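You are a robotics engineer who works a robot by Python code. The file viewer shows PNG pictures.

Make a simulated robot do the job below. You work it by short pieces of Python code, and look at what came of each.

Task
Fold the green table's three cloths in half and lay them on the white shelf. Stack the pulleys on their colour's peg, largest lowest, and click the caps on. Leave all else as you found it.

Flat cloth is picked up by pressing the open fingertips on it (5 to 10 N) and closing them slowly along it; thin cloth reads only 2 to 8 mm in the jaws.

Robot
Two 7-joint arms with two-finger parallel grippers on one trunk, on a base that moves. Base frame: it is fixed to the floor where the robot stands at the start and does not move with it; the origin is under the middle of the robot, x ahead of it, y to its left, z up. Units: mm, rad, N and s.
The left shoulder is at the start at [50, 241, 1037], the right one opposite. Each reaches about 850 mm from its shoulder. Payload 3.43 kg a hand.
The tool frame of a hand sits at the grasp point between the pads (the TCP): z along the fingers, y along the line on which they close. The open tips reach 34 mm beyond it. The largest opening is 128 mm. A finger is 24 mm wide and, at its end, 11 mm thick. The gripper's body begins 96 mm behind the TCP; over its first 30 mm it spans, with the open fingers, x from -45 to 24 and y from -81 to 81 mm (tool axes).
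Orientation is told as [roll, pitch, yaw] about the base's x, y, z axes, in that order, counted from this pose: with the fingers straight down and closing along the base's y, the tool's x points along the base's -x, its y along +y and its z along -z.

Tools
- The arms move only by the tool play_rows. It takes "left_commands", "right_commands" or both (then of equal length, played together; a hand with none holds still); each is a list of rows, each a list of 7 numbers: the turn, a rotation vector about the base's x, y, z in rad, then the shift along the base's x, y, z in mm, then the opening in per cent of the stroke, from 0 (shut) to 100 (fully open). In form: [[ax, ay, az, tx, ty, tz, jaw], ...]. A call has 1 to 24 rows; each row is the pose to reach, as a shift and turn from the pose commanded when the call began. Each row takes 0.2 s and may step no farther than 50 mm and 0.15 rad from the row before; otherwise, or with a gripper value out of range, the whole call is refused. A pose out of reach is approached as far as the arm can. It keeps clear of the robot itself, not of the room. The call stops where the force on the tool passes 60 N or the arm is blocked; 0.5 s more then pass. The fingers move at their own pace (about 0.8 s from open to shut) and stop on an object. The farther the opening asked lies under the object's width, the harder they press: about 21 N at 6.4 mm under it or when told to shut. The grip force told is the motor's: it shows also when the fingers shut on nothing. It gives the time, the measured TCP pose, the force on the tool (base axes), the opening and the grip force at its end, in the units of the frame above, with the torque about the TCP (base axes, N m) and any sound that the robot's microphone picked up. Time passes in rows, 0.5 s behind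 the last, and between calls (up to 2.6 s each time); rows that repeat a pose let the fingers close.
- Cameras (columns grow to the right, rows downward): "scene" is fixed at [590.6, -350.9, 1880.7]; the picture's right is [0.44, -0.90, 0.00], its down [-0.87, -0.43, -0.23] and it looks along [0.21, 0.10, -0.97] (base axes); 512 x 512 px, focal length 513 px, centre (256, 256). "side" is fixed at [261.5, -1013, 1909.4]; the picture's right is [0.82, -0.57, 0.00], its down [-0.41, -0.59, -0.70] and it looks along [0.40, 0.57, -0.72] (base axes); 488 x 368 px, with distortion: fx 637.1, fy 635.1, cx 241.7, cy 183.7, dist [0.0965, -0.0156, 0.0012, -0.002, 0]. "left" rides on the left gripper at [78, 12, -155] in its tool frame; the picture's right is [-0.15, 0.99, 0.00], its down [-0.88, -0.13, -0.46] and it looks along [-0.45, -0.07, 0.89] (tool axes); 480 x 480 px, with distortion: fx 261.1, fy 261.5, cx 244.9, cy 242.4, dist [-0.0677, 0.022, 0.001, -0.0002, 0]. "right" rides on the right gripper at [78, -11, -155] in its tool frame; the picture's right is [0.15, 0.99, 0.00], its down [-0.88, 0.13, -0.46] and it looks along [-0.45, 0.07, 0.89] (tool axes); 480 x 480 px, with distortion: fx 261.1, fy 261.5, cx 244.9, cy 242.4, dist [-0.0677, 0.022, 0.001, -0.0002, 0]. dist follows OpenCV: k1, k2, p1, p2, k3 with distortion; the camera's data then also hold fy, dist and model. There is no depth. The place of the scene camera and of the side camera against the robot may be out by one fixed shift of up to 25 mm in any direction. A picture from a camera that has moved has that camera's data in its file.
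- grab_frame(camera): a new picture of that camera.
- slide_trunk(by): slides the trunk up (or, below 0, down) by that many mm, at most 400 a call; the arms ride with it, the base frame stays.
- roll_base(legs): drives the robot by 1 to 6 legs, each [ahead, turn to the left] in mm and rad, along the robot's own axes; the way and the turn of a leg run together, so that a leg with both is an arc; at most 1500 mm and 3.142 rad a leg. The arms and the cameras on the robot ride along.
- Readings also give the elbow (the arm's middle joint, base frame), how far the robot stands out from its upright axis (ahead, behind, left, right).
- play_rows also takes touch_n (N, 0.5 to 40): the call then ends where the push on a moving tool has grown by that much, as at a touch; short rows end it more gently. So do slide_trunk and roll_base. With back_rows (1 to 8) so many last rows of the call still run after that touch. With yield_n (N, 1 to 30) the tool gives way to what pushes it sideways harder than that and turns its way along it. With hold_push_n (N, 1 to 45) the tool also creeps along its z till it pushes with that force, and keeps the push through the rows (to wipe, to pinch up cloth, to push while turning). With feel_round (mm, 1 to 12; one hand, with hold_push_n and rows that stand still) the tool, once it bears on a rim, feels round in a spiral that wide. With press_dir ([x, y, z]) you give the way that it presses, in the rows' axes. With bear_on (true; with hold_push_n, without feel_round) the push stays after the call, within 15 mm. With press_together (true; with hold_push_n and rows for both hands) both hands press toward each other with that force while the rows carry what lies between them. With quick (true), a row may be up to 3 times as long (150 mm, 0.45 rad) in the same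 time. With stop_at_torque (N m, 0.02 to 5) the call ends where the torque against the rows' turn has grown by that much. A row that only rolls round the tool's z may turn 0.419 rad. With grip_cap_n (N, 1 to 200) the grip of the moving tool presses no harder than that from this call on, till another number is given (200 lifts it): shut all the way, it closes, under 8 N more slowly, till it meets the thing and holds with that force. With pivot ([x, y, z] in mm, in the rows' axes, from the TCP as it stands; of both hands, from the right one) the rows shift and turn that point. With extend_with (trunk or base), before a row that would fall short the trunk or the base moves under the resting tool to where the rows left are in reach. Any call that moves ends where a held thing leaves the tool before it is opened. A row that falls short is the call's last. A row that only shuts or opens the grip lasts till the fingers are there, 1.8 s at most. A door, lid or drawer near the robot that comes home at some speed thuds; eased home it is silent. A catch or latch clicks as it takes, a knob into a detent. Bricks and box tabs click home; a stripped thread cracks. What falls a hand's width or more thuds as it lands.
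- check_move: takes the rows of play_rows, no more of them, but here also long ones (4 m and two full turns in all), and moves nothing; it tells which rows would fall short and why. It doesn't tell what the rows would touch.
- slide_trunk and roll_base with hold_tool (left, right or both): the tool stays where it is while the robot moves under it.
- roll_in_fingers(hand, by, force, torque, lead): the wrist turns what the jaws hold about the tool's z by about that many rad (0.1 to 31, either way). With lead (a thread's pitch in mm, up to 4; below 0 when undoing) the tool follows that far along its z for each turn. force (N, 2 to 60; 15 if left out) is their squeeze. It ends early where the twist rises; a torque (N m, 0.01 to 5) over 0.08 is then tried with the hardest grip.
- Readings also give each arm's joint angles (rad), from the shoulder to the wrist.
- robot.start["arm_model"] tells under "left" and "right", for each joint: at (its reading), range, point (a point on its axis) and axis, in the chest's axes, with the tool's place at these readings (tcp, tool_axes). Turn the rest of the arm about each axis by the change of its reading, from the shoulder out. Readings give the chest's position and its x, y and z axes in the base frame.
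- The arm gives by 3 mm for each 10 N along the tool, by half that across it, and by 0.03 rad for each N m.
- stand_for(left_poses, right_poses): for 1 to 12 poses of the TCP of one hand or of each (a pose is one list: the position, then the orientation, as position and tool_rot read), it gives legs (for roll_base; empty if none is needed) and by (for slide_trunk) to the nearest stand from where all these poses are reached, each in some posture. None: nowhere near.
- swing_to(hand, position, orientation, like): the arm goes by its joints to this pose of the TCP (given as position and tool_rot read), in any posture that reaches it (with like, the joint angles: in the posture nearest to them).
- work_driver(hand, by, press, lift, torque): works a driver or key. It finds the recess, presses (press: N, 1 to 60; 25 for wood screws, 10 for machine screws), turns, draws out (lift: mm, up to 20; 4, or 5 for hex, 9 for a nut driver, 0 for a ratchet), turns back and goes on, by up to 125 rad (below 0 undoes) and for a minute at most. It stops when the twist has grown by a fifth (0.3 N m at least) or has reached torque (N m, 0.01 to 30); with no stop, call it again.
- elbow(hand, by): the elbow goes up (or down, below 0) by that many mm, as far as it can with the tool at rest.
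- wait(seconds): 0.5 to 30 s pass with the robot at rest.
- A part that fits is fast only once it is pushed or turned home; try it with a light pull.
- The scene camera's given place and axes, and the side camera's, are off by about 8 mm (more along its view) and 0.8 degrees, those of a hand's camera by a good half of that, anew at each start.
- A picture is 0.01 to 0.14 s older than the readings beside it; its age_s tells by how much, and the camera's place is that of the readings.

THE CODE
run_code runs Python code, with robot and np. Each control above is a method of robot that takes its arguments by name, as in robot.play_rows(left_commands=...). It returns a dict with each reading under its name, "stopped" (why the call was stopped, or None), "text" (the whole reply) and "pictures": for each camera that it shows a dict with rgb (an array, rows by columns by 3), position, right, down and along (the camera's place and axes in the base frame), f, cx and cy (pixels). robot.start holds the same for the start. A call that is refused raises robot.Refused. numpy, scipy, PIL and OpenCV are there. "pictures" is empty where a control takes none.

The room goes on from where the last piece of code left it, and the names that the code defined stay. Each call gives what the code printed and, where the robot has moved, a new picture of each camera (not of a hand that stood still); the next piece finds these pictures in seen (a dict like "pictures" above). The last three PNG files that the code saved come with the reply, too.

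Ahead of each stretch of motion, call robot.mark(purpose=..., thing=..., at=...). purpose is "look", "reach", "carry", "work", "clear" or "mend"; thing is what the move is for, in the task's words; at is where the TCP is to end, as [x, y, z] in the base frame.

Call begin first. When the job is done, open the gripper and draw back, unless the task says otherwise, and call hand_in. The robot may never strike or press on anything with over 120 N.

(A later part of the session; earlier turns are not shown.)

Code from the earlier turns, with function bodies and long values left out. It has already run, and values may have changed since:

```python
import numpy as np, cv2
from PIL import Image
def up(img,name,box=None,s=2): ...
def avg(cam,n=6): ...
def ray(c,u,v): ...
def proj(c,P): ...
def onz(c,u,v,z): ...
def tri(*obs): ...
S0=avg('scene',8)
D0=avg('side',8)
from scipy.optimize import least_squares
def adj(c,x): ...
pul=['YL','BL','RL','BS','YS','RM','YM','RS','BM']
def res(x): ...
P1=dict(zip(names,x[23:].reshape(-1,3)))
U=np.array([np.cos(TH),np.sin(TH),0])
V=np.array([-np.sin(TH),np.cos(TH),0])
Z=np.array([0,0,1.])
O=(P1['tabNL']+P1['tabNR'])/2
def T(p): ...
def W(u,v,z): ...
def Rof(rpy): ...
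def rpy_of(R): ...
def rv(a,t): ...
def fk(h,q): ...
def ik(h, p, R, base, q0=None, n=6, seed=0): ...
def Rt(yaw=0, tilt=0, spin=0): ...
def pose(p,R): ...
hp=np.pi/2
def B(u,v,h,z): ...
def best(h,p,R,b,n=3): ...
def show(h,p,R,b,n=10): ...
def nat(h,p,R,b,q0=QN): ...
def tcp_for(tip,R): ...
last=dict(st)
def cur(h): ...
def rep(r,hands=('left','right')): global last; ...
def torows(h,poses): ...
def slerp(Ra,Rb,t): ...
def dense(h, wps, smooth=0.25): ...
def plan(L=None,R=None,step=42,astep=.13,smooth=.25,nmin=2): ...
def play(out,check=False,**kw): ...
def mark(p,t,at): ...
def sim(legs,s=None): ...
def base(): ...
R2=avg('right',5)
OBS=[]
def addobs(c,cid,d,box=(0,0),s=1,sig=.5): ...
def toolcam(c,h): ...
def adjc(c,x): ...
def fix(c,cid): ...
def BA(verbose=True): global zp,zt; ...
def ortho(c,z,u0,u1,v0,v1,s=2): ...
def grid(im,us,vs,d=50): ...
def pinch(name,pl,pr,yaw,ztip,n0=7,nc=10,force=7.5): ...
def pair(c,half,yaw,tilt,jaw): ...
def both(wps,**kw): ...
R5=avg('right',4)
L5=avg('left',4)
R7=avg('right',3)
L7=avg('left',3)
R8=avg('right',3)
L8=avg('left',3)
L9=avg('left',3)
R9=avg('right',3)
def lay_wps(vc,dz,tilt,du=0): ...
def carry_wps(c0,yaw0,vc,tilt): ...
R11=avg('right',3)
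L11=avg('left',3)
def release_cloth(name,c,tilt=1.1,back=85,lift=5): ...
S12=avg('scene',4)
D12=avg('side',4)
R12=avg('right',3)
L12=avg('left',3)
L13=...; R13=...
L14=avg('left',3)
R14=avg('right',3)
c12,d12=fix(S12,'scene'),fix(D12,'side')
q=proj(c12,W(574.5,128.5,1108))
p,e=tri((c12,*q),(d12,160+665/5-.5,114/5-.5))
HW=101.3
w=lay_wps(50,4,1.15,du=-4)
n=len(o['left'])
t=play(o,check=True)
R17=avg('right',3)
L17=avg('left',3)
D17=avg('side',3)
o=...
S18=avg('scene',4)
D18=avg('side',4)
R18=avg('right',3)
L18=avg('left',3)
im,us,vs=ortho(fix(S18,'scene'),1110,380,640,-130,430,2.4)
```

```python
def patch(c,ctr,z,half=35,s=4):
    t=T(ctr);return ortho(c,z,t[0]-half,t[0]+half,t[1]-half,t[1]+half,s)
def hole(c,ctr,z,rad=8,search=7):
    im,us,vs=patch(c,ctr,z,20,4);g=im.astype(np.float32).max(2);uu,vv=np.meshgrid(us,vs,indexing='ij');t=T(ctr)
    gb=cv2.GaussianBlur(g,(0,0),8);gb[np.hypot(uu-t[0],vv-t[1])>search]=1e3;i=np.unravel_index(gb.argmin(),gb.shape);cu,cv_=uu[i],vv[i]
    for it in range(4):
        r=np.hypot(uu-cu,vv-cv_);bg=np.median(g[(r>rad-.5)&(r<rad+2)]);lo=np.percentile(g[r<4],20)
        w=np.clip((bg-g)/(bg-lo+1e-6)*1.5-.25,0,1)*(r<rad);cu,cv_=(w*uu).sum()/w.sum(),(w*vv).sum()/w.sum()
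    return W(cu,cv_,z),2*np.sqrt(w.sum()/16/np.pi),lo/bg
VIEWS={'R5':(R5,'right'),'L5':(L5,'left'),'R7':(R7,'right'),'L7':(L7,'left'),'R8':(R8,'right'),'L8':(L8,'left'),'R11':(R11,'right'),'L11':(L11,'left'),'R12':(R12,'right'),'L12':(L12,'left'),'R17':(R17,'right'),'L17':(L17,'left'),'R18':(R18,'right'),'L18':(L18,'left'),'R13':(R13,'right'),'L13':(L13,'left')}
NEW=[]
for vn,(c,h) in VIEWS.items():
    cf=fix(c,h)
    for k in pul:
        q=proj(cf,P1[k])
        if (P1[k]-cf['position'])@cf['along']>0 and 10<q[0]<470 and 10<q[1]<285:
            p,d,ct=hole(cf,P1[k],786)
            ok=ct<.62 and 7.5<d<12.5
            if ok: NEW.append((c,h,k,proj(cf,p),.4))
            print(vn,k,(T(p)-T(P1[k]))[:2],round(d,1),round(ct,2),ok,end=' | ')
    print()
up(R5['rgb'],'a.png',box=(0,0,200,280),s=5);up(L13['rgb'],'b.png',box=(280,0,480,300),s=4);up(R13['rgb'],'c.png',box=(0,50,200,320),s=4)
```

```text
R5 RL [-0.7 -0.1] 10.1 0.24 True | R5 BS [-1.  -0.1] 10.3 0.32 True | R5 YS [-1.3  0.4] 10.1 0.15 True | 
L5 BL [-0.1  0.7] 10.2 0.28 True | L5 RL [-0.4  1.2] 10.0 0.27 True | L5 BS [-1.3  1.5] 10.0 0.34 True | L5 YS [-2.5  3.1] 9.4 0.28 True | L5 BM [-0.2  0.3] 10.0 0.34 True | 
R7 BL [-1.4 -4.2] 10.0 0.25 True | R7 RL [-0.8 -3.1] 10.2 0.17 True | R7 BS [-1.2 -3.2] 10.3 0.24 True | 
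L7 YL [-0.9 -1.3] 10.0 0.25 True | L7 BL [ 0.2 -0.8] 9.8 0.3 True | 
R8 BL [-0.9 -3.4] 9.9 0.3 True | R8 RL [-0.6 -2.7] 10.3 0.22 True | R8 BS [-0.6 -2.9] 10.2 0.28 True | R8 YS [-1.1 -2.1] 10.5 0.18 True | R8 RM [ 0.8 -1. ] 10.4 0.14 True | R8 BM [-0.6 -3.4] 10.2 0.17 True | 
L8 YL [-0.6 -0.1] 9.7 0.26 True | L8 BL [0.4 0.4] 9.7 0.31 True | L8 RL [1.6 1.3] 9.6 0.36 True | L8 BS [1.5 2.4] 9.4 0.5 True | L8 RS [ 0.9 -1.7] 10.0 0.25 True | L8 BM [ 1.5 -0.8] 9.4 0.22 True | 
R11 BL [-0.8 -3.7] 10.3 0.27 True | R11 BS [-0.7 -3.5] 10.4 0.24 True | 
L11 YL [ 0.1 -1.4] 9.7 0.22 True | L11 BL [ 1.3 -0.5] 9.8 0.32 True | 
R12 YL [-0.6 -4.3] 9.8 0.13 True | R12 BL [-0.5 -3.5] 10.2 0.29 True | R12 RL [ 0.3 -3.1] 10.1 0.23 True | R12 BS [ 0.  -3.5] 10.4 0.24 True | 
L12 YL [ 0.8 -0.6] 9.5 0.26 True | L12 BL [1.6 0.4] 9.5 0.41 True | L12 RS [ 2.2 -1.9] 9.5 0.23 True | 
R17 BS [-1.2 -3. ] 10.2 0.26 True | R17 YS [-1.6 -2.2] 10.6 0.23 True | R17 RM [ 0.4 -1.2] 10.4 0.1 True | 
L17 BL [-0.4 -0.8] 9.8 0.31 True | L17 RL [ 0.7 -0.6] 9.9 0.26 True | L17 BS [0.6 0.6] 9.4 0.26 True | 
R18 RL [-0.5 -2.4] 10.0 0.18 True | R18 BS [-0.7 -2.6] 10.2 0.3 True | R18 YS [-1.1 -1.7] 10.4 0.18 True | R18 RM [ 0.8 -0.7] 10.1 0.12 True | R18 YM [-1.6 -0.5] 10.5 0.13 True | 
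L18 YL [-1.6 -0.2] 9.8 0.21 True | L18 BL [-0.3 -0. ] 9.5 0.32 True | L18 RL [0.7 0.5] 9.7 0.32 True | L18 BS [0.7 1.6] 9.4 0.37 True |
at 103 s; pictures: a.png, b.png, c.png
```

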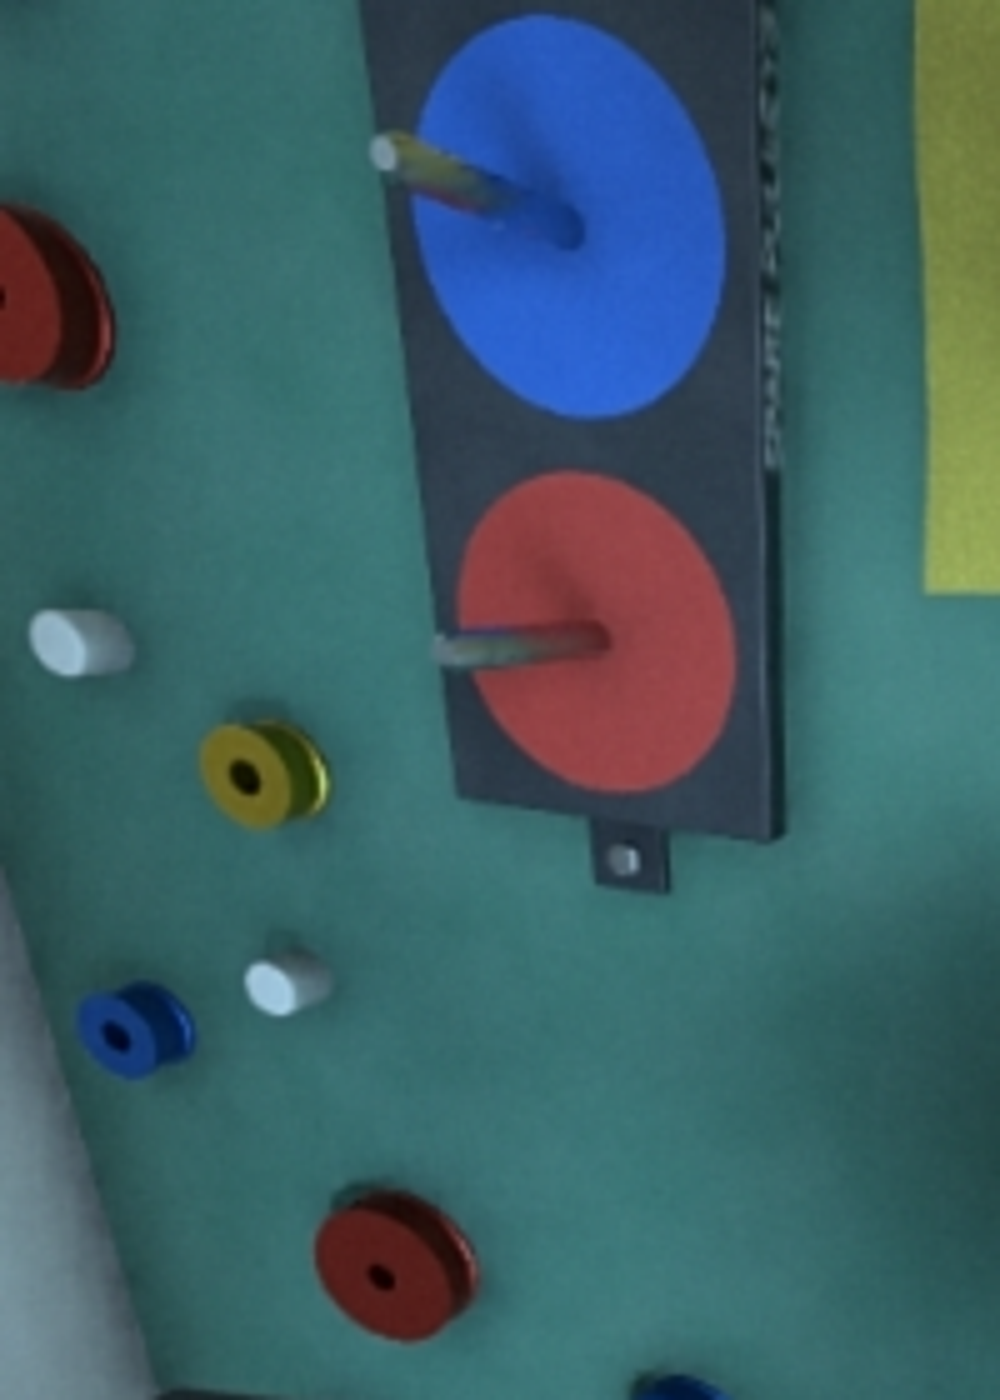

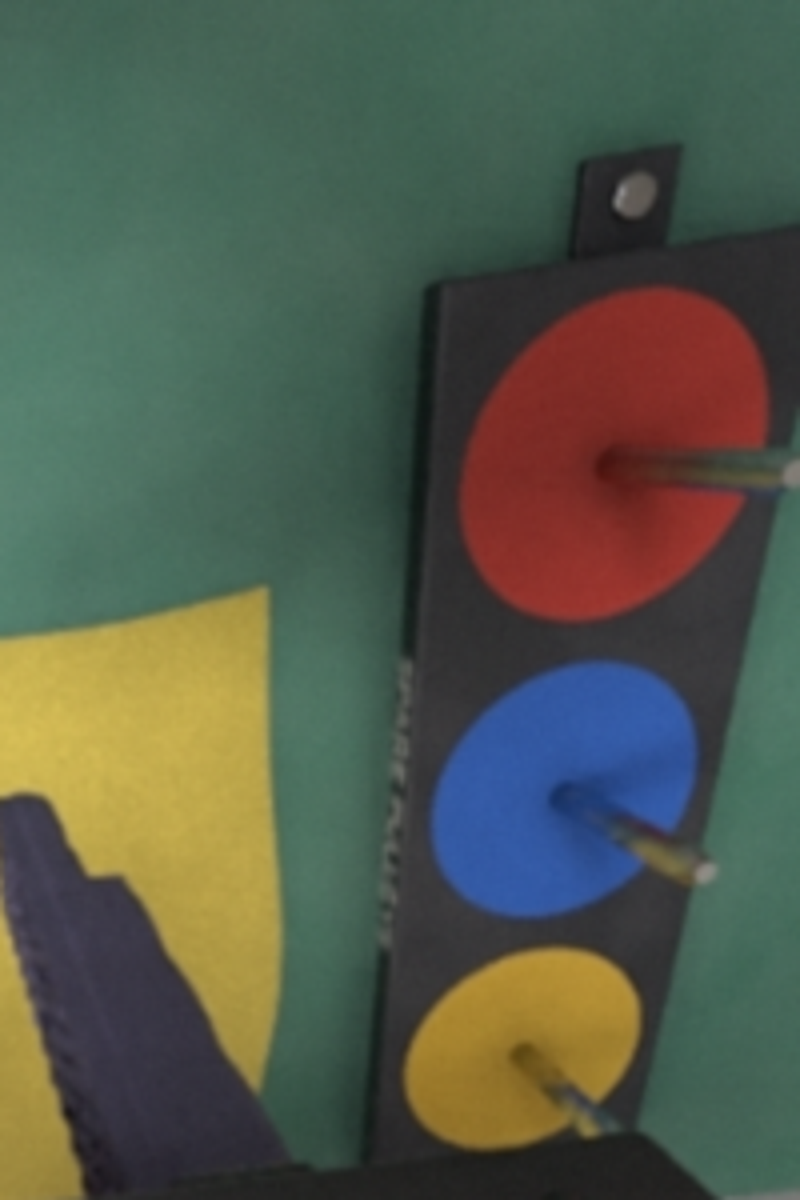

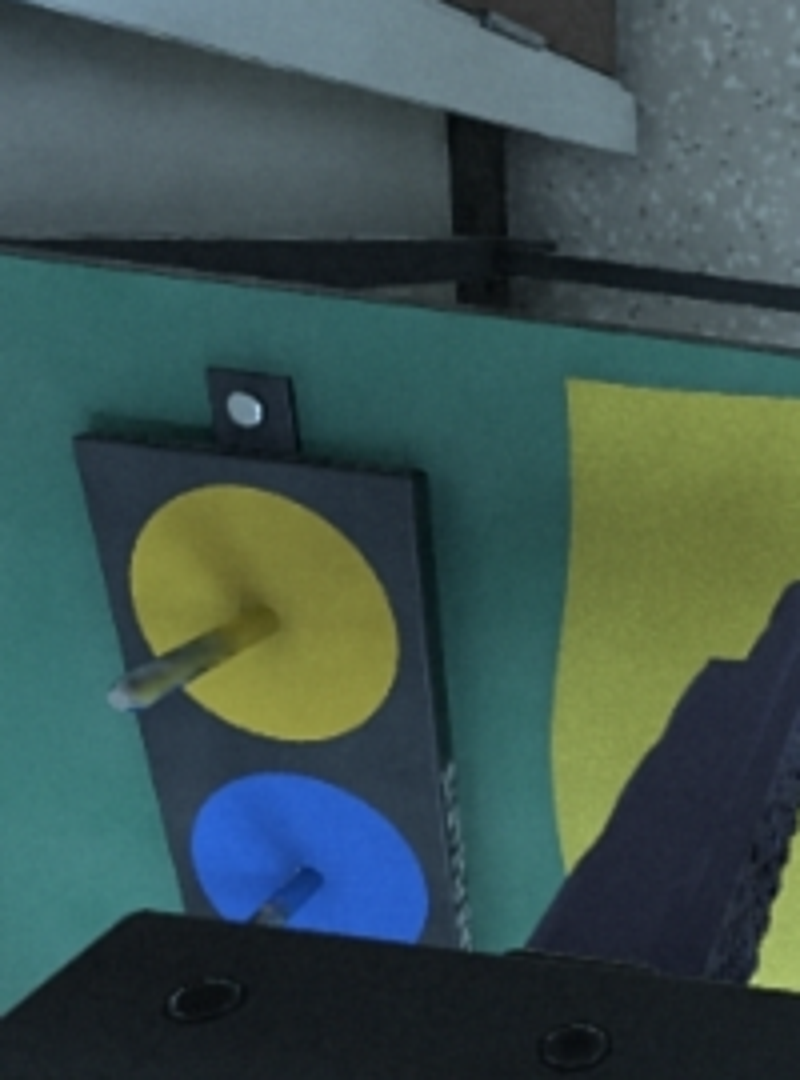

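```python
def circ(c,ctr,z,r0,dr=4,angs=None,iters=2,fixr=False,sign=None):
    t=T(ctr)[:2].copy();r=r0;img=c['rgb'].astype(np.float32)
    for it in range(iters):
        A=np.arange(0,2*np.pi,np.pi/45) if angs is None else np.array(angs);rr=np.arange(-dr,dr+.01,.1)+r;E=[];Gs=[]
        for a in A:
            uv=t+np.outer(rr,[np.cos(a),np.sin(a)]);q=proj(c,O+uv[:,:1]*U+uv[:,1:]*V+z*Z).astype(np.float32)
            if q.min()<1 or q[:,0].max()>img.shape[1]-2 or q[:,1].max()>img.shape[0]-2: continue
            s=cv2.remap(img,q[None,:,0],q[None,:,1],cv2.INTER_CUBIC)[0];s=cv2.GaussianBlur(s[None],(0,0),4)[0]
            g=np.linalg.norm(np.gradient(s,axis=0),axis=1) if sign is None else np.clip(np.gradient(s,axis=0)@np.array(sign),0,None)
            i=g.argmax()
            if i<3 or i>len(rr)-4: continue
            w=np.clip(g-.6*g[i],0,None)*(abs(np.arange(len(rr))-i)<14);rad=(w*rr).sum()/(w.sum()+1e-9)
            E.append(t+rad*np.array([np.cos(a),np.sin(a)]));Gs.append(g[i])
        E=np.array(E)
        f=lambda x:np.linalg.norm(E-x[:2],axis=1)-(r0 if fixr else x[2])
        s=least_squares(f,[*t,r],loss='cauchy',f_scale=.3);t=s.x[:2];r=r0 if fixr else s.x[2];dr=min(dr,2.5)
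    e=f(s.x);return W(*t,z),2*r,round(float((abs(e)<.5).sum()/len(A)),2)
for nm,c,h,ks in(('R2',R2,'right','R'),('R5',R5,'right','RB'),('L13',L13,'left','RBY'),('R13',R13,'right','Y'),('S0',S0,'scene','RBY'),('D0',D0,'side','RBY')):
    cf=fix(c,h)
    for k in ks:
        p,d,g=circ(cf,P1['peg'+k],780,41,5);print(nm,k,T(p),round(d,1),g)
        NEW.append((c,h,'disc'+k,proj(cf,p),.3));P1['disc'+k]=p
OBS+=NEW;NEW=[]
addobs(R5,'right',{'pegB':(384,154),'c3':(56,642),'c2':(270,988),'scrL':(624,859)},(0,0),5,.5)
addobs(L13,'left',{'pegB':(707,870),'pegR':(794,474),'scrL':(636,195)},(280,0),4,.5)
addobs(R13,'right',{'pegY':(118,699),'scrR':(244,408)},(0,50),4,.5)
addobs(R7,'right',{'c3':(1072,240),'c2':(1077,484)},(100,0),3,.5)
addobs(L9,'left',{'pNL':(92,211),'pFL':(403.5,167.5)},sig=.8);addobs(R9,'right',{'pNR':(401,210),'pFR':(80,160.5)},sig=.8)
addobs(L14,'left',{'yNL':(88.5,206.5),'yFL':(403,161)},sig=.8);addobs(R14,'right',{'yFR':(82.5,167)},sig=.8)
ZT=770.2
EXTRA=[lambda P,zt,zp:np.r_[np.concatenate([(P['peg'+k]-P['disc'+k])[:2]/.3 for k in'RBY']),(P['discR'][2]-P['discB'][2])/.3,(P['discR'][2]-P['discY'][2])/.3,(P['c1'][2]-P['c2'][2])/.3,(P['c3'][2]-P['c2'][2])/.3]]
BA()
for k in pul+['c1','c2','c3','pegR','pegB','pegY','discR','discB','discY','shNL','shNR']: print(k,T(P1[k]))
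```

```text
R2 R [ 366.1 -125.2  780. ] 83.0 0.98
R5 R [ 366.3 -125.3  780. ] 83.0 0.97
R5 B [ 366.1 -221.1  780. ] 82.9 0.9
L13 R [ 365.9 -124.7  780. ] 83.4 0.96
L13 B [ 365.  -220.2  780. ] 83.1 0.96
L13 Y [ 364.2 -315.3  780. ] 83.1 0.89
R13 Y [ 364.7 -314.3  780. ] 83.1 0.97
S0 R [ 366.1 -126.4  780. ] 83.5 0.98
S0 B [ 365.8 -222.5  780. ] 83.2 0.96
S0 Y [ 365.6 -318.5  780. ] 83.8 0.91
D0 R [ 367.1 -125.8  780. ] 83.1 0.87
D0 B [ 366.7 -221.8  780. ] 83.0 0.89
D0 Y [ 366.7 -317.8  780. ] 83.3 0.9
cost 59.328595580515696 zt,zp [770.8 786.1] finger [10.9 33.3  1.1]
{'scene': [-0.007, 0.005, -0.005, 13.686, -3.84, -16.295], 'side': [0.005, -0.001, -0.008, 11.479, 2.324, -9.026], 'left': [-0.011, -0.0, 0.0, -1.817, 1.081, -6.654], 'right': [-0.001, 0.005, 0.0, 0.201, 5.867, 0.703]}
[('scene', 'tabNL', array([-0.9,  0.4])), ('scene', 'RM', array([-0.1, -1.1])), ('left', 'tabNL', array([-0.7,  2.3])), ('left', 'finger', array([0.3, 0.1])), ('left', 'finger', array([0.3, 0.1])), ('left', 'finger', array([-0. , -0.3])), ('right', 'finger', array([ 0.1, -0.1])), ('right', 'finger', array([-0.2, -0.5])), ('right', 'finger', array([-0.3,  0.4]))]
YL [515.7 332.6 786.1]
BL [505.6 199.1 785.9]
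RL [466.6  95.8 786.1]
BS [552.4  18.7 786. ]
YS [480.4 -75.3 786.1]
RM [ 528.7 -194.8  786.2]
YM [ 518.1 -279.9  786.1]
RS [364.8 273.1 786.3]
BM [359.8 146.4 786.2]
c1 [433.6 282.8 787.5]
c2 [485.7  -8.8 787.5]
c3 [ 533.7 -107.3  787.5]
pegR [ 363.3 -126.1  844.5]
pegB [ 363.  -220.7  844.6]
pegY [ 362.3 -316.2  844.4]
discR [ 363.4 -126.1  782.6]
discB [ 362.9 -220.9  782.6]
discY [ 362.4 -316.3  782.6]
shNL [ 424.3  399.  1102.2]
shNR [ 421.1 -100.  1101.9]
at 103 s; pictures: none, as the robot has not moved
```

```python
cs=fix(S0,'scene');DIA={}
for k in pul:
    r0={'L':27,'M':21,'S':15.5}[k[1]];p,d,g=circ(cs,P1[k],786,r0,4,angs=np.linspace(-1.5,1.5,30));DIA[k]=d;print(k,round(d,1),g,end=' | ')
print()
def Rg(h,yaw,tilt): return Rt(yaw,tilt,-np.pi if h=='left' else np.pi)
def handpts(p,R,op):
    # corner points of fingers, body, camera in world
    L=[]
    for s in(-1,1):
        for x in(-12,12):
            L+=[(x,s*op/2,34),(x,s*(op/2+11),34),(x,s*(op/2+20),0),(x,s*(op/2+25),-50)]
        for x in(-45,-10,24):
            for y in(0,27,54,81):
                for z in(-96,-126,-150): L.append((x,s*y,z))
        for x in(58,103):
            for z in(-135,-185): L.append((x,s*38,z))
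    return np.array(p)+np.array(L)@R.T
def boxd(P,lo,hi):
    P=np.atleast_2d(P);t=np.c_[(P-O)@U,(P-O)@V,P[:,2]];return np.linalg.norm(np.maximum(0,np.maximum(np.array(lo)-t,t-np.array(hi))),axis=1)
def clear(h,poses,every=1,b=None):
    b=b or base();q=np.array(last[h+'_joint angles']);ms=[1e3,1e3,1e3,0]
    for p,R,j in poses[::-1][::every][::-1]:
        e,q=ik(h,p,R,b,q0=q,n=1)[0];js=[rv(Z,b[2])@x+np.array([b[0],b[1],b[3]]) for x in fk(h,q)[2]]
        arm=np.array([js[3]+(js[5]-js[3])*t for t in np.linspace(0,1,8)]+[js[6]]);H=handpts(p,R,j*1.28)
        sh=((420,-104,1078),(620,900,1200))
        ms[0]=min(ms[0],boxd(arm,*sh).min()-60);ms[1]=min(ms[1],boxd(H,*sh).min())
        ms[2]=min(ms[2],boxd(H[np.array([abs((x-p)@R[:,2])>90 for x in H])],(350,-330,770),(376,-113,850)).min());ms[3]=max(ms[3],e)
    return dict(zip(('arm-shelf','hand-shelf','body-pegs','ik'),np.round(ms)))
b=base()
for h,k,yaw,tl in[('left','YL',0,.65),('left','BL',-.1,.65),('left','RL',-.3,.6),('left','BM',-.4,.6),('left','BS',-.4,.65),('left','RS',-.1,.5),('left','c1',-.1,.5),('right','RM',0,.55),('right','YM',0,.55),('right','YS',.2,.55),('right','c3',.2,.6),('right','c2',.3,.6),('left','c2',-.4,.55)]:
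    R=Rg(h,yaw,tl);p=P1[k].copy();p[2]=780;print(h,k,nat(h,tcp_for(p,R),R,b),clear(h,[(tcp_for(p,R),R,55)]))
for k,yaw in(('pegY',-.9),('pegY',-1.05),('pegB',-.7),('pegR',-.5)):
    for z in(862,792):
        R=Rg('left',yaw,.65);p=P1[k].copy();p[2]=z;print(k,yaw,z,nat('left',tcp_for(p,R),R,b))
```

```text
YL 53.9 0.77 | BL 53.6 0.9 | RL 52.6 0.93 | BS 29.4 0.8 | YS 30.1 0.83 | RM 40.8 0.93 | YM 42.9 1.0 | RS 29.1 0.83 | BM 41.4 0.87 | 
left YL (0, [1.62, 1.11, -2.02, 1.62, 0.98, -0.72, -2.13], [120.0, 485.0, 1111.0], [352.0, 333.0, 995.0]) {'arm-shelf': np.float64(47.0), 'hand-shelf': np.float64(61.0), 'body-pegs': np.float64(365.0), 'ik': np.float64(0.0)}
left BL (0, [1.65, 0.87, -2.05, 1.71, 0.88, -0.82, -1.87], [174.0, 431.0, 1118.0], [343.0, 215.0, 995.0]) {'arm-shelf': np.float64(53.0), 'hand-shelf': np.float64(61.0), 'body-pegs': np.float64(243.0), 'ik': np.float64(0.0)}
left RL (0, [1.71, 0.69, -2.1, 1.76, 0.95, -0.82, -1.87], [203.0, 384.0, 1135.0], [321.0, 141.0, 1003.0]) {'arm-shelf': np.float64(64.0), 'hand-shelf': np.float64(59.0), 'body-pegs': np.float64(157.0), 'ik': np.float64(0.0)}
left BM (0, [1.66, 1.05, -2.09, 2.2, 0.73, -0.91, -1.89], [136.0, 471.0, 1117.0], [219.0, 206.0, 1003.0]) {'arm-shelf': np.float64(150.0), 'hand-shelf': np.float64(100.0), 'body-pegs': np.float64(223.0), 'ik': np.float64(0.0)}
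left BS (0, [1.6, 0.41, -2.02, 1.28, 1.17, -0.68, -2.2], [233.0, 302.0, 1112.0], [402.0, 82.0, 995.0]) {'arm-shelf': np.float64(20.0), 'hand-shelf': np.float64(61.0), 'body-pegs': np.float64(109.0), 'ik': np.float64(0.0)}
left RS (0, [1.53, 1.32, -1.87, 2.15, 0.91, -1.02, -2.05], [66.0, 519.0, 1102.0], [236.0, 286.0, 1017.0]) {'arm-shelf': np.float64(132.0), 'hand-shelf': np.float64(87.0), 'body-pegs': np.float64(316.0), 'ik': np.float64(0.0)}
left c1 (0, [1.58, 1.19, -1.89, 1.88, 1.06, -0.94, -2.2], [101.0, 498.0, 1107.0], [305.0, 296.0, 1017.0]) {'arm-shelf': np.float64(70.0), 'hand-shelf': np.float64(56.0), 'body-pegs': np.float64(324.0), 'ik': np.float64(0.0)}
right RM (0, [1.54, 0.29, -1.88, 1.09, 1.27, -0.86, -2.29], [145.0, -351.0, 1095.0], [388.0, -195.0, 1010.0]) {'arm-shelf': np.float64(58.0), 'hand-shelf': np.float64(78.0), 'body-pegs': np.float64(50.0), 'ik': np.float64(0.0)}
right YM (0, [1.53, 0.49, -1.85, 1.16, 1.3, -0.83, -2.44], [117.0, -405.0, 1094.0], [377.0, -280.0, 1010.0]) {'arm-shelf': np.float64(133.0), 'hand-shelf': np.float64(149.0), 'body-pegs': np.float64(40.0), 'ik': np.float64(0.0)}
right YS (0, [1.65, 0.15, -2.05, 1.28, 1.3, -0.79, -2.13], [158.0, -310.0, 1128.0], [342.0, -103.0, 1010.0]) {'arm-shelf': np.float64(43.0), 'hand-shelf': np.float64(57.0), 'body-pegs': np.float64(18.0), 'ik': np.float64(0.0)}
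right c3 (0, [1.56, 0.15, -1.97, 1.05, 1.34, -0.73, -2.37], [158.0, -310.0, 1101.0], [384.0, -138.0, 1003.0]) {'arm-shelf': np.float64(30.0), 'hand-shelf': np.float64(59.0), 'body-pegs': np.float64(46.0), 'ik': np.float64(0.0)}
right c2 (0, [1.6, 0.02, -2.01, 1.19, 1.25, -0.76, -2.17], [165.0, -272.0, 1113.0], [340.0, -54.0, 1003.0]) {'arm-shelf': np.float64(50.0), 'hand-shelf': np.float64(59.0), 'body-pegs': np.float64(30.0), 'ik': np.float64(0.0)}
left c2 (0, [1.62, 0.4, -1.97, 1.47, 1.15, -0.86, -2.08], [233.0, 299.0, 1117.0], [356.0, 46.0, 1010.0]) {'arm-shelf': np.float64(33.0), 'hand-shelf': np.float64(57.0), 'body-pegs': np.float64(70.0), 'ik': np.float64(0.0)}
pegY -0.9 862 (0, [1.63, -0.24, -1.78, 1.08, 1.3, -0.87, -2.4], [207.0, 104.0, 1125.0], [261.0, -188.0, 1077.0])
pegY -0.9 792 (0, [1.52, -0.28, -1.89, 1.02, 1.22, -0.76, -2.35], [202.0, 95.0, 1089.0], [261.0, -188.0, 1007.0])
pegY -1.05 862 (0, [1.64, -0.21, -1.8, 1.07, 1.45, -0.8, -2.65], [212.0, 114.0, 1126.0], [281.0, -174.0, 1077.0])
pegY -1.05 792 (0, [1.5, -0.23, -1.87, 1.0, 1.36, -0.7, -2.63], [208.0, 106.0, 1086.0], [281.0, -174.0, 1007.0])
pegB -0.7 862 (0, [1.74, -0.0, -1.87, 1.5, 1.14, -0.95, -1.95], [229.0, 174.0, 1158.0], [238.0, -115.0, 1077.0])
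pegB -0.7 792 (0, [1.67, -0.06, -2.03, 1.45, 1.03, -0.82, -1.83], [227.0, 157.0, 1133.0], [238.0, -115.0, 1007.0])
pegR -0.5 862 (0, [1.8, 0.19, -1.93, 1.8, 1.04, -1.06, -1.66], [232.0, 236.0, 1176.0], [220.0, -48.0, 1077.0])
pegR -0.5 792 (0, [1.73, 0.12, -2.08, 1.75, 0.89, -0.96, -1.51], [236.0, 215.0, 1152.0], [220.0, -48.0, 1007.0])
at 103 s; pictures: none, as the robot has not moved
```

```python
DIA={k:{'L':54,'M':42,'S':30}[k[1]] for k in pul};DIA.update(c1=18,c2=18,c3=18)
ZTAB=770.3
def fwd(yaw): return rv(Z,yaw)@U
def grasp_tip(p,yaw,tilt,d=7.,gap=2.):
    q=np.array(p,float)+fwd(yaw)*d;q[2]=ZTAB+gap+11.5*np.sin(tilt);return q
def jawof(k,extra=22): return (DIA[k]+extra)/1.28
RLg=Rg('left',0,.65);g=grasp_tip(P1['YL'],0,.65);pre=g-fwd(0)*26+Z*30
Lw=[(W(345,200,1070),Rt(0,.95,-hp-.55),35),(W(385,300,880),Rt(0,.68,-np.pi+.15),jawof('YL')),(pre,RLg,jawof('YL'))]
Rw=[(W(345,-180,1085),Rt(0,.95,hp+.5),30),(W(310,-400,970),Rt(0,.62,np.pi-.3),45),(W(320,-490,900),Rg('right',0,.55),jawof('RM'))]
o=plan(L=Lw,R=Rw,step=44)
print(len(o['left']),clear('left',o['left']),clear('right',o['right'],2));t=play(o,check=True);print(t)
# would the yellow peg be reached?
for yaw in(-.9,-1.0):
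    Ry=Rg('left',yaw,.65);py=P1['pegY']+fwd(yaw)*7
    ex=[(tcp_for(W(380,250,870),RLg),RLg,40),(tcp_for([*py[:2],866],Ry),Ry,40),(tcp_for([*py[:2],792],Ry),Ry,40)]
    o2={'left':o['left'][2::3]+ex,'right':o['right'][2::3]+[o['right'][-1]]*3};print(yaw,play(o2,check=True))
```

```text
16 {'arm-shelf': np.float64(42.0), 'hand-shelf': np.float64(23.0), 'body-pegs': np.float64(349.0), 'ik': np.float64(7.0)} {'arm-shelf': np.float64(180.0), 'hand-shelf': np.float64(35.0), 'body-pegs': np.float64(204.0), 'ik': np.float64(0.0)}
every row is in reach
-0.9 every row is in reach
-1.0 every row is in reach
at 103 s; pictures: scene, side
```

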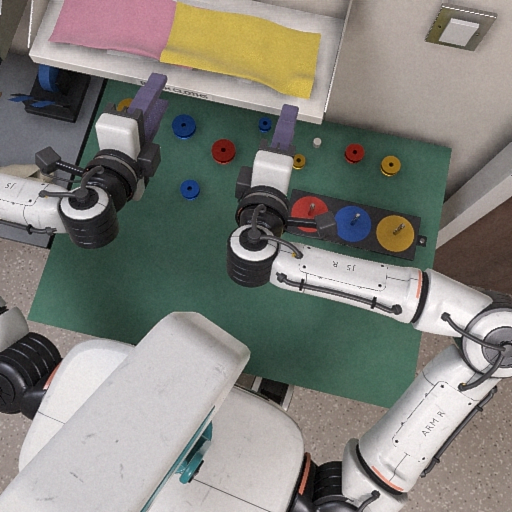

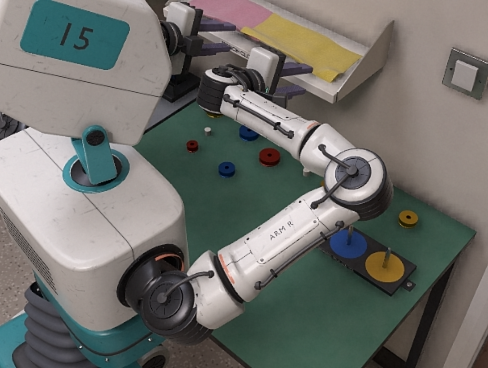

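```python
mark('reach','large yellow pulley',tcp_for(g,RLg))
play(o)
def look_pulley(h,k,save=True):
    c=avg(h,4);cf=fix(c,h)
    p,d,gd=circ(cf,P1[k],786.1,5,3,sign=[1,1,1]);p2,d2,g2=circ(cf,p,786.1,DIA[k]/2,2.5)
    print(k,'hole',T(p),round(d,1),gd,'rim',T(p2),round(d2,1),g2,'was',T(P1[k]))
    if save: up(c['rgb'],'a.png',box=(140,100,350,310),s=4)
    return p,p2,c
pY,pY2,c_=look_pulley('left','YL')
```

```text
t 106.9 stopped: None
  left tip [496.7 332.2 809.1] rot [0.002, 0.648, -2.915] F [0.6, -1.4, 1.5] open 75.8 g 0.1 q [1.68, 1.19, -1.99, 1.74, 1.0, -0.8, -2.15]
  right tip [ 319.3 -490.2  899. ] rot [0.002, 0.548, -2.913] F [0.3, 0.9, -1.4] open 64.4 g 0.0 q [1.87, 1.39, -1.86, 1.8, 1.47, -1.04, -2.85]
  | left joints allow a turn about the tool's z of: [0.873, -5.236]
  | right joints allow a turn about the tool's z of: [5.76, 0.0]
YL hole [516.6 329.5 786.1] 11.0 0.4 rim [515.4 330.1 786.1] 53.2 0.29 was [515.7 332.6 786.1]
at 107 s; pictures: scene, right, left, side, a.png
```

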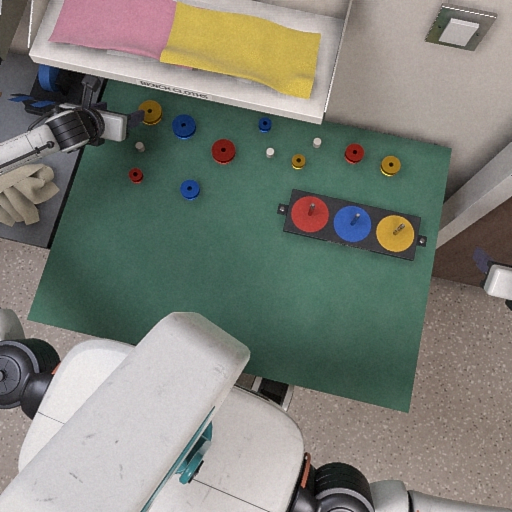

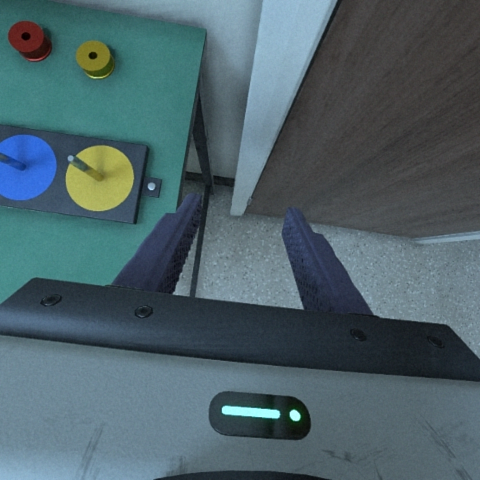

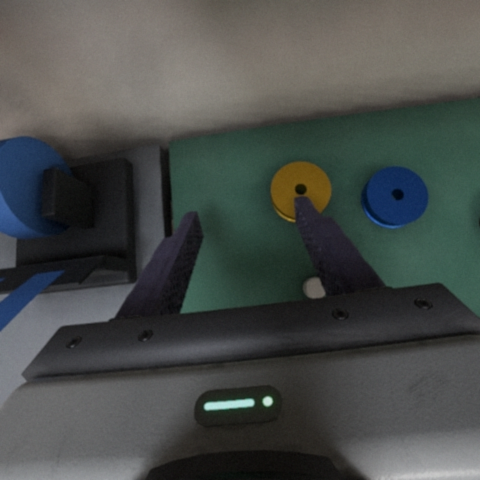

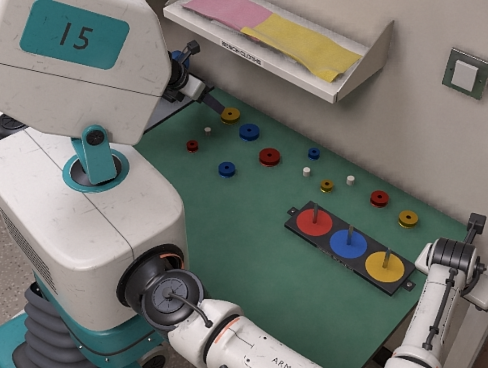

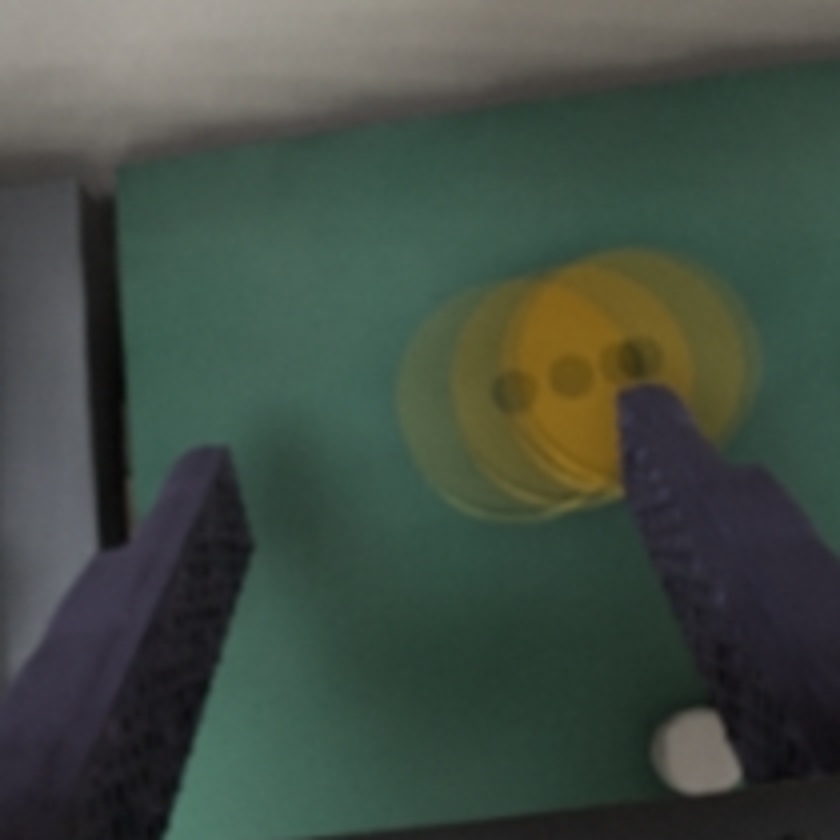

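```python
for i in range(3):
    c=avg('left',1);cf=fix(c,'left');p0=onz(cf,300.5,189,786.1)
    p,d,gd=circ(cf,p0,786.1,27,4,angs=np.linspace(-2.2,2.2,60));print(T(p),d,gd)
r=robot.grab_frame(camera='left');print(r['text'] if 'text' in r else r.keys())
S19=avg('scene',3);c19=fix(S19,'scene')
for k in pul:
    p,d,ct=hole(c19,P1[k] if k!='YL' else p0,786.1);print(k,T(p),(T(p)-T(P1[k])).round(1))
```

```text
[524.1 283.3 786.1] 53.301078819259146 0.4
[524.7 283.7 786.1] 51.28497069891996 0.3
[521.7 283.8 786.1] 52.73338625690618 0.4
taken
YL [523.1 273.3 786.1] [  7.4 -59.3  -0. ]
BL [505.3 199.2 786.1] [-0.2  0.2  0.2]
RL [466.5  95.6 786.1] [-0.1 -0.1  0. ]
BS [552.2  18.4 786.1] [-0.2 -0.3  0.1]
YS [480.5 -75.5 786.1] [ 0.2 -0.2 -0. ]
RM [ 529.  -195.4  786.1] [ 0.2 -0.6 -0.1]
YM [ 517.7 -280.4  786.1] [-0.3 -0.6  0. ]
RS [365.  273.5 786.1] [ 0.2  0.4 -0.2]
BM [360.  146.6 786.1] [ 0.2  0.2 -0.1]
at 107 s; pictures: none, as the robot has not moved
```

```python
fr=[avg('left',1) for i in range(4)]
Image.fromarray(np.concatenate([np.array(Image.fromarray(f['rgb']).crop((200,120,440,260)).resize((720,420),Image.BICUBIC)) for f in (fr[0],fr[3])],0)).save('a.png')
print([f.get('age_s') for f in fr])
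S19=avg('scene',1);up(S19['rgb'],'b.png',box=(90,70,250,210),s=5)
```

```text
[0.021, 0.021, 0.021, 0.021]
at 107 s; pictures: a.png, b.png
```

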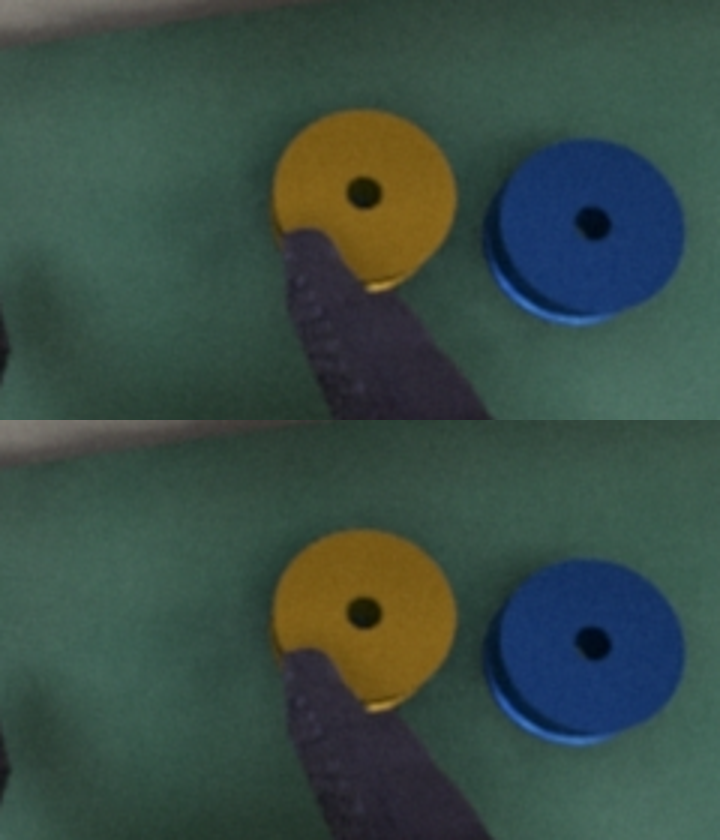

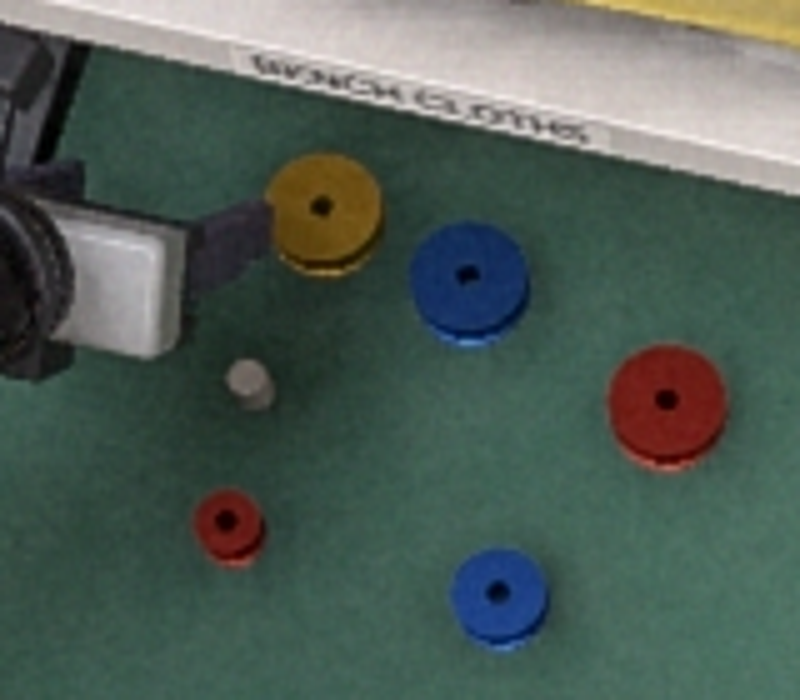

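```python
c=avg('left',4);cf=fix(c,'left')
p,d,ct=hole(cf,onz(cf,321.5,184,786.1),786.1);p2,d2,g2=circ(cf,p,786.1,27,2.5,angs=np.linspace(-2,2,60));print(T(p),d,T(p2),d2,g2)
pb,_,_=hole(cf,P1['BL'],786.1);print('BL',T(pb),T(P1['BL']))
ps,_,_=hole(fix(avg('scene',4),'scene'),p,786.1);print('scene',T(ps))
P1['YL']=p;OBS=[o for o in OBS if o[2]!='YL']
ON=set(pul+['c1','c2','c3'])
def finger_clear(k,h,yaw,tilt,op,d=7.):
    R=Rg(h,yaw,tilt);p=tcp_for(grasp_tip(P1[k],yaw,tilt,d),R);L=[]
    for s in(-1,1):
        for z in np.arange(34,-40,-2.):
            th=11 if z>6 else 20
            for x in np.arange(-12,12.1,3):
                for y in(0,th): L.append((x,s*(op/2+y),z))
    Q=p+np.array(L)@R.T;m={}
    for o_ in ON-{k}:
        m[o_]=np.hypot(np.maximum(np.linalg.norm(Q[:,:2]-P1[o_][:2],axis=1)-DIA[o_]/2,0),np.maximum(Q[:,2]-788,0)).min()
    kk=min(m,key=m.get);return kk,round(m[kk],1)
for k in('YL','BL'):
    for yaw in(-.9,-.6,0,.3,.5,.7): print(k,yaw,finger_clear(k,'left',yaw,.65,66))
for yaw in(.5,.7):
    R=Rg('left',yaw,.65);q=tcp_for(grasp_tip(P1['YL'],yaw,.65),R);print(nat('left',q,R,base()),clear('left',[(q,R,55)]))
```

```text
[524.8 263.  786.1] 10.360434 [524.8 263.1 786.1] 54.54033350192008 0.97
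BL [506.1 197.7 786.1] [505.6 199.1 785.9]
scene [523.  273.3 786.1]
YL -0.9 ('BL', np.float64(0.0))
YL -0.6 ('BL', np.float64(0.0))
YL 0 ('BL', np.float64(0.0))
YL 0.3 ('BL', np.float64(0.0))
YL 0.5 ('BL', np.float64(4.7))
YL 0.7 ('BL', np.float64(11.5))
BL -0.9 ('YL', np.float64(0.0))
BL -0.6 ('YL', np.float64(0.0))
BL 0 ('YL', np.float64(0.0))
BL 0.3 ('YL', np.float64(0.0))
BL 0.5 ('YL', np.float64(4.1))
BL 0.7 ('YL', np.float64(12.5))
(0, [1.63, 0.71, -2.05, 1.48, 0.94, -1.13, -1.43], [201.0, 389.0, 1118.0], [388.0, 188.0, 994.0]) {'arm-shelf': np.float64(30.0), 'hand-shelf': np.float64(62.0), 'body-pegs': np.float64(251.0), 'ik': np.float64(0.0)}
(0, [1.62, 0.61, -2.04, 1.37, 1.01, -1.24, -1.3], [215.0, 361.0, 1115.0], [405.0, 162.0, 994.0]) {'arm-shelf': np.float64(21.0), 'hand-shelf': np.float64(62.0), 'body-pegs': np.float64(247.0), 'ik': np.float64(0.0)}
at 107 s; pictures: none, as the robot has not moved
```

```python
rep(robot.wait(seconds=1.0),['left'])
c=avg('left',3);cf=fix(c,'left');s_=avg('scene',3)
up(c['rgb'],'a.png',box=(200,120,440,260),s=3);up(s_['rgb'],'b.png',box=(90,70,250,210),s=5)
for k in('YL','BL'):
    print(k,T(hole(cf,P1[k],786.1)[0]),T(hole(fix(s_,'scene'),P1[k],786.1)[0]))
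```

```text
t 108.3 stopped: None
  left tip [496.5 332.2 809.3] rot [0.002, 0.649, -2.913] F [0.5, -1.3, 1.5] open 75.8 g 0.1 q [1.68, 1.19, -1.99, 1.74, 1.0, -0.8, -2.15]
YL [524.7 263.1 786.1] [523.7 263.7 786.1]
BL [506.  197.8 786.1] [505.5 199.2 786.1]
at 108 s; pictures: scene, side, a.png, b.png
```

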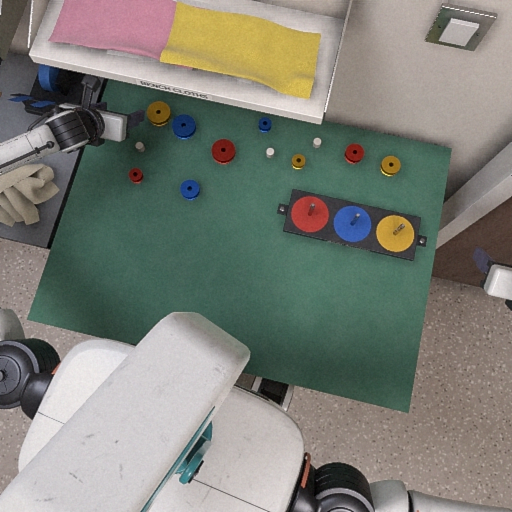

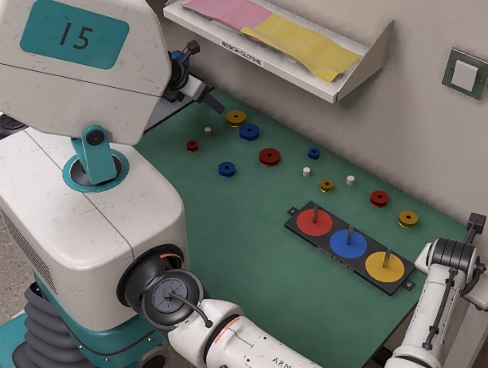

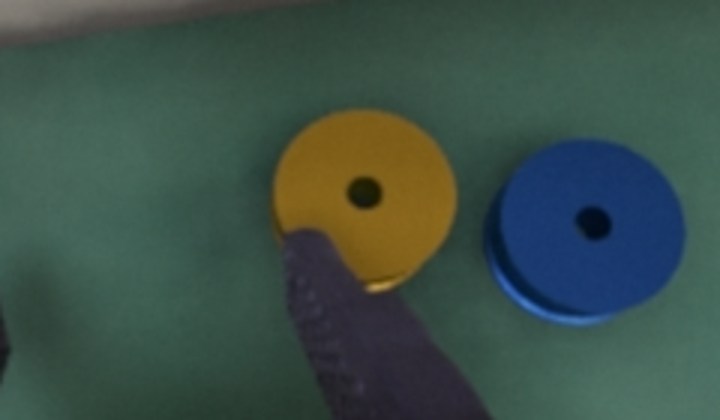

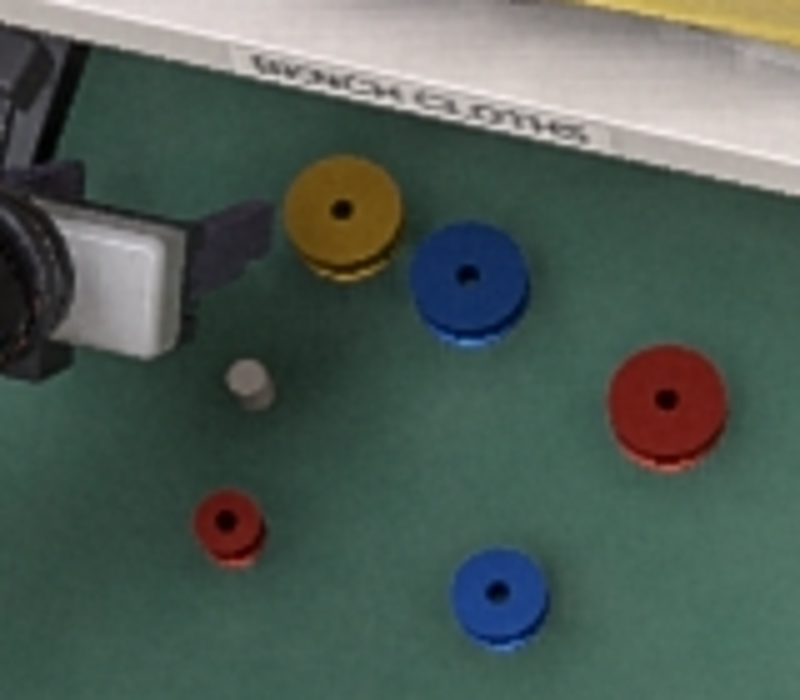

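```python
NAME={'YL':'large yellow pulley','YM':'medium yellow pulley','YS':'small yellow pulley','BL':'large blue pulley','BM':'medium blue pulley','BS':'small blue pulley','RL':'large red pulley','RM':'medium red pulley','RS':'small red pulley','c1':'cap','c2':'cap','c3':'cap'}
def P_(h,w,**kw): return plan(**{('L' if h=='left' else 'R'):w},**kw)
yaw,tilt=.6,.65;R=Rg('left',yaw,tilt);g=grasp_tip(P1['YL'],yaw,tilt)
print(finger_clear('YL','left',yaw,tilt,67))
j=67/1.28
o=P_('left',[(g-fwd(yaw)*14+Z*28,R,j)],step=30)
print(clear('left',o['left']));t=play(o,check=True);print(t)
mark('reach',NAME['YL'],tcp_for(g,R))
if t.startswith('every'):
    play(o);c=avg('left',3);cf=fix(c,'left');p,d,ct=hole(cf,P1['YL'],786.1);print(T(p),d,ct)
    up(c['rgb'],'a.png',box=(140,100,350,310),s=4)
```

```text
('BL', np.float64(8.2))
{'arm-shelf': np.float64(6.0), 'hand-shelf': np.float64(32.0), 'body-pegs': np.float64(244.0), 'ik': np.float64(0.0)}
every row is in reach
t 109.8 stopped: None
  left tip [518.8 258.6 807.9] rot [-0.002, 0.648, -2.314] F [0.5, 1.5, 1.3] open 66.8 g 0.1 q [1.62, 0.7, -1.92, 1.52, 0.95, -1.31, -1.39]
  | left joints allow a turn about the tool's z of: [1.745, -5.76]
[524.  263.6 786.1] 10.17313 0.0981818
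at 110 s; pictures: scene, left, side, a.png
```

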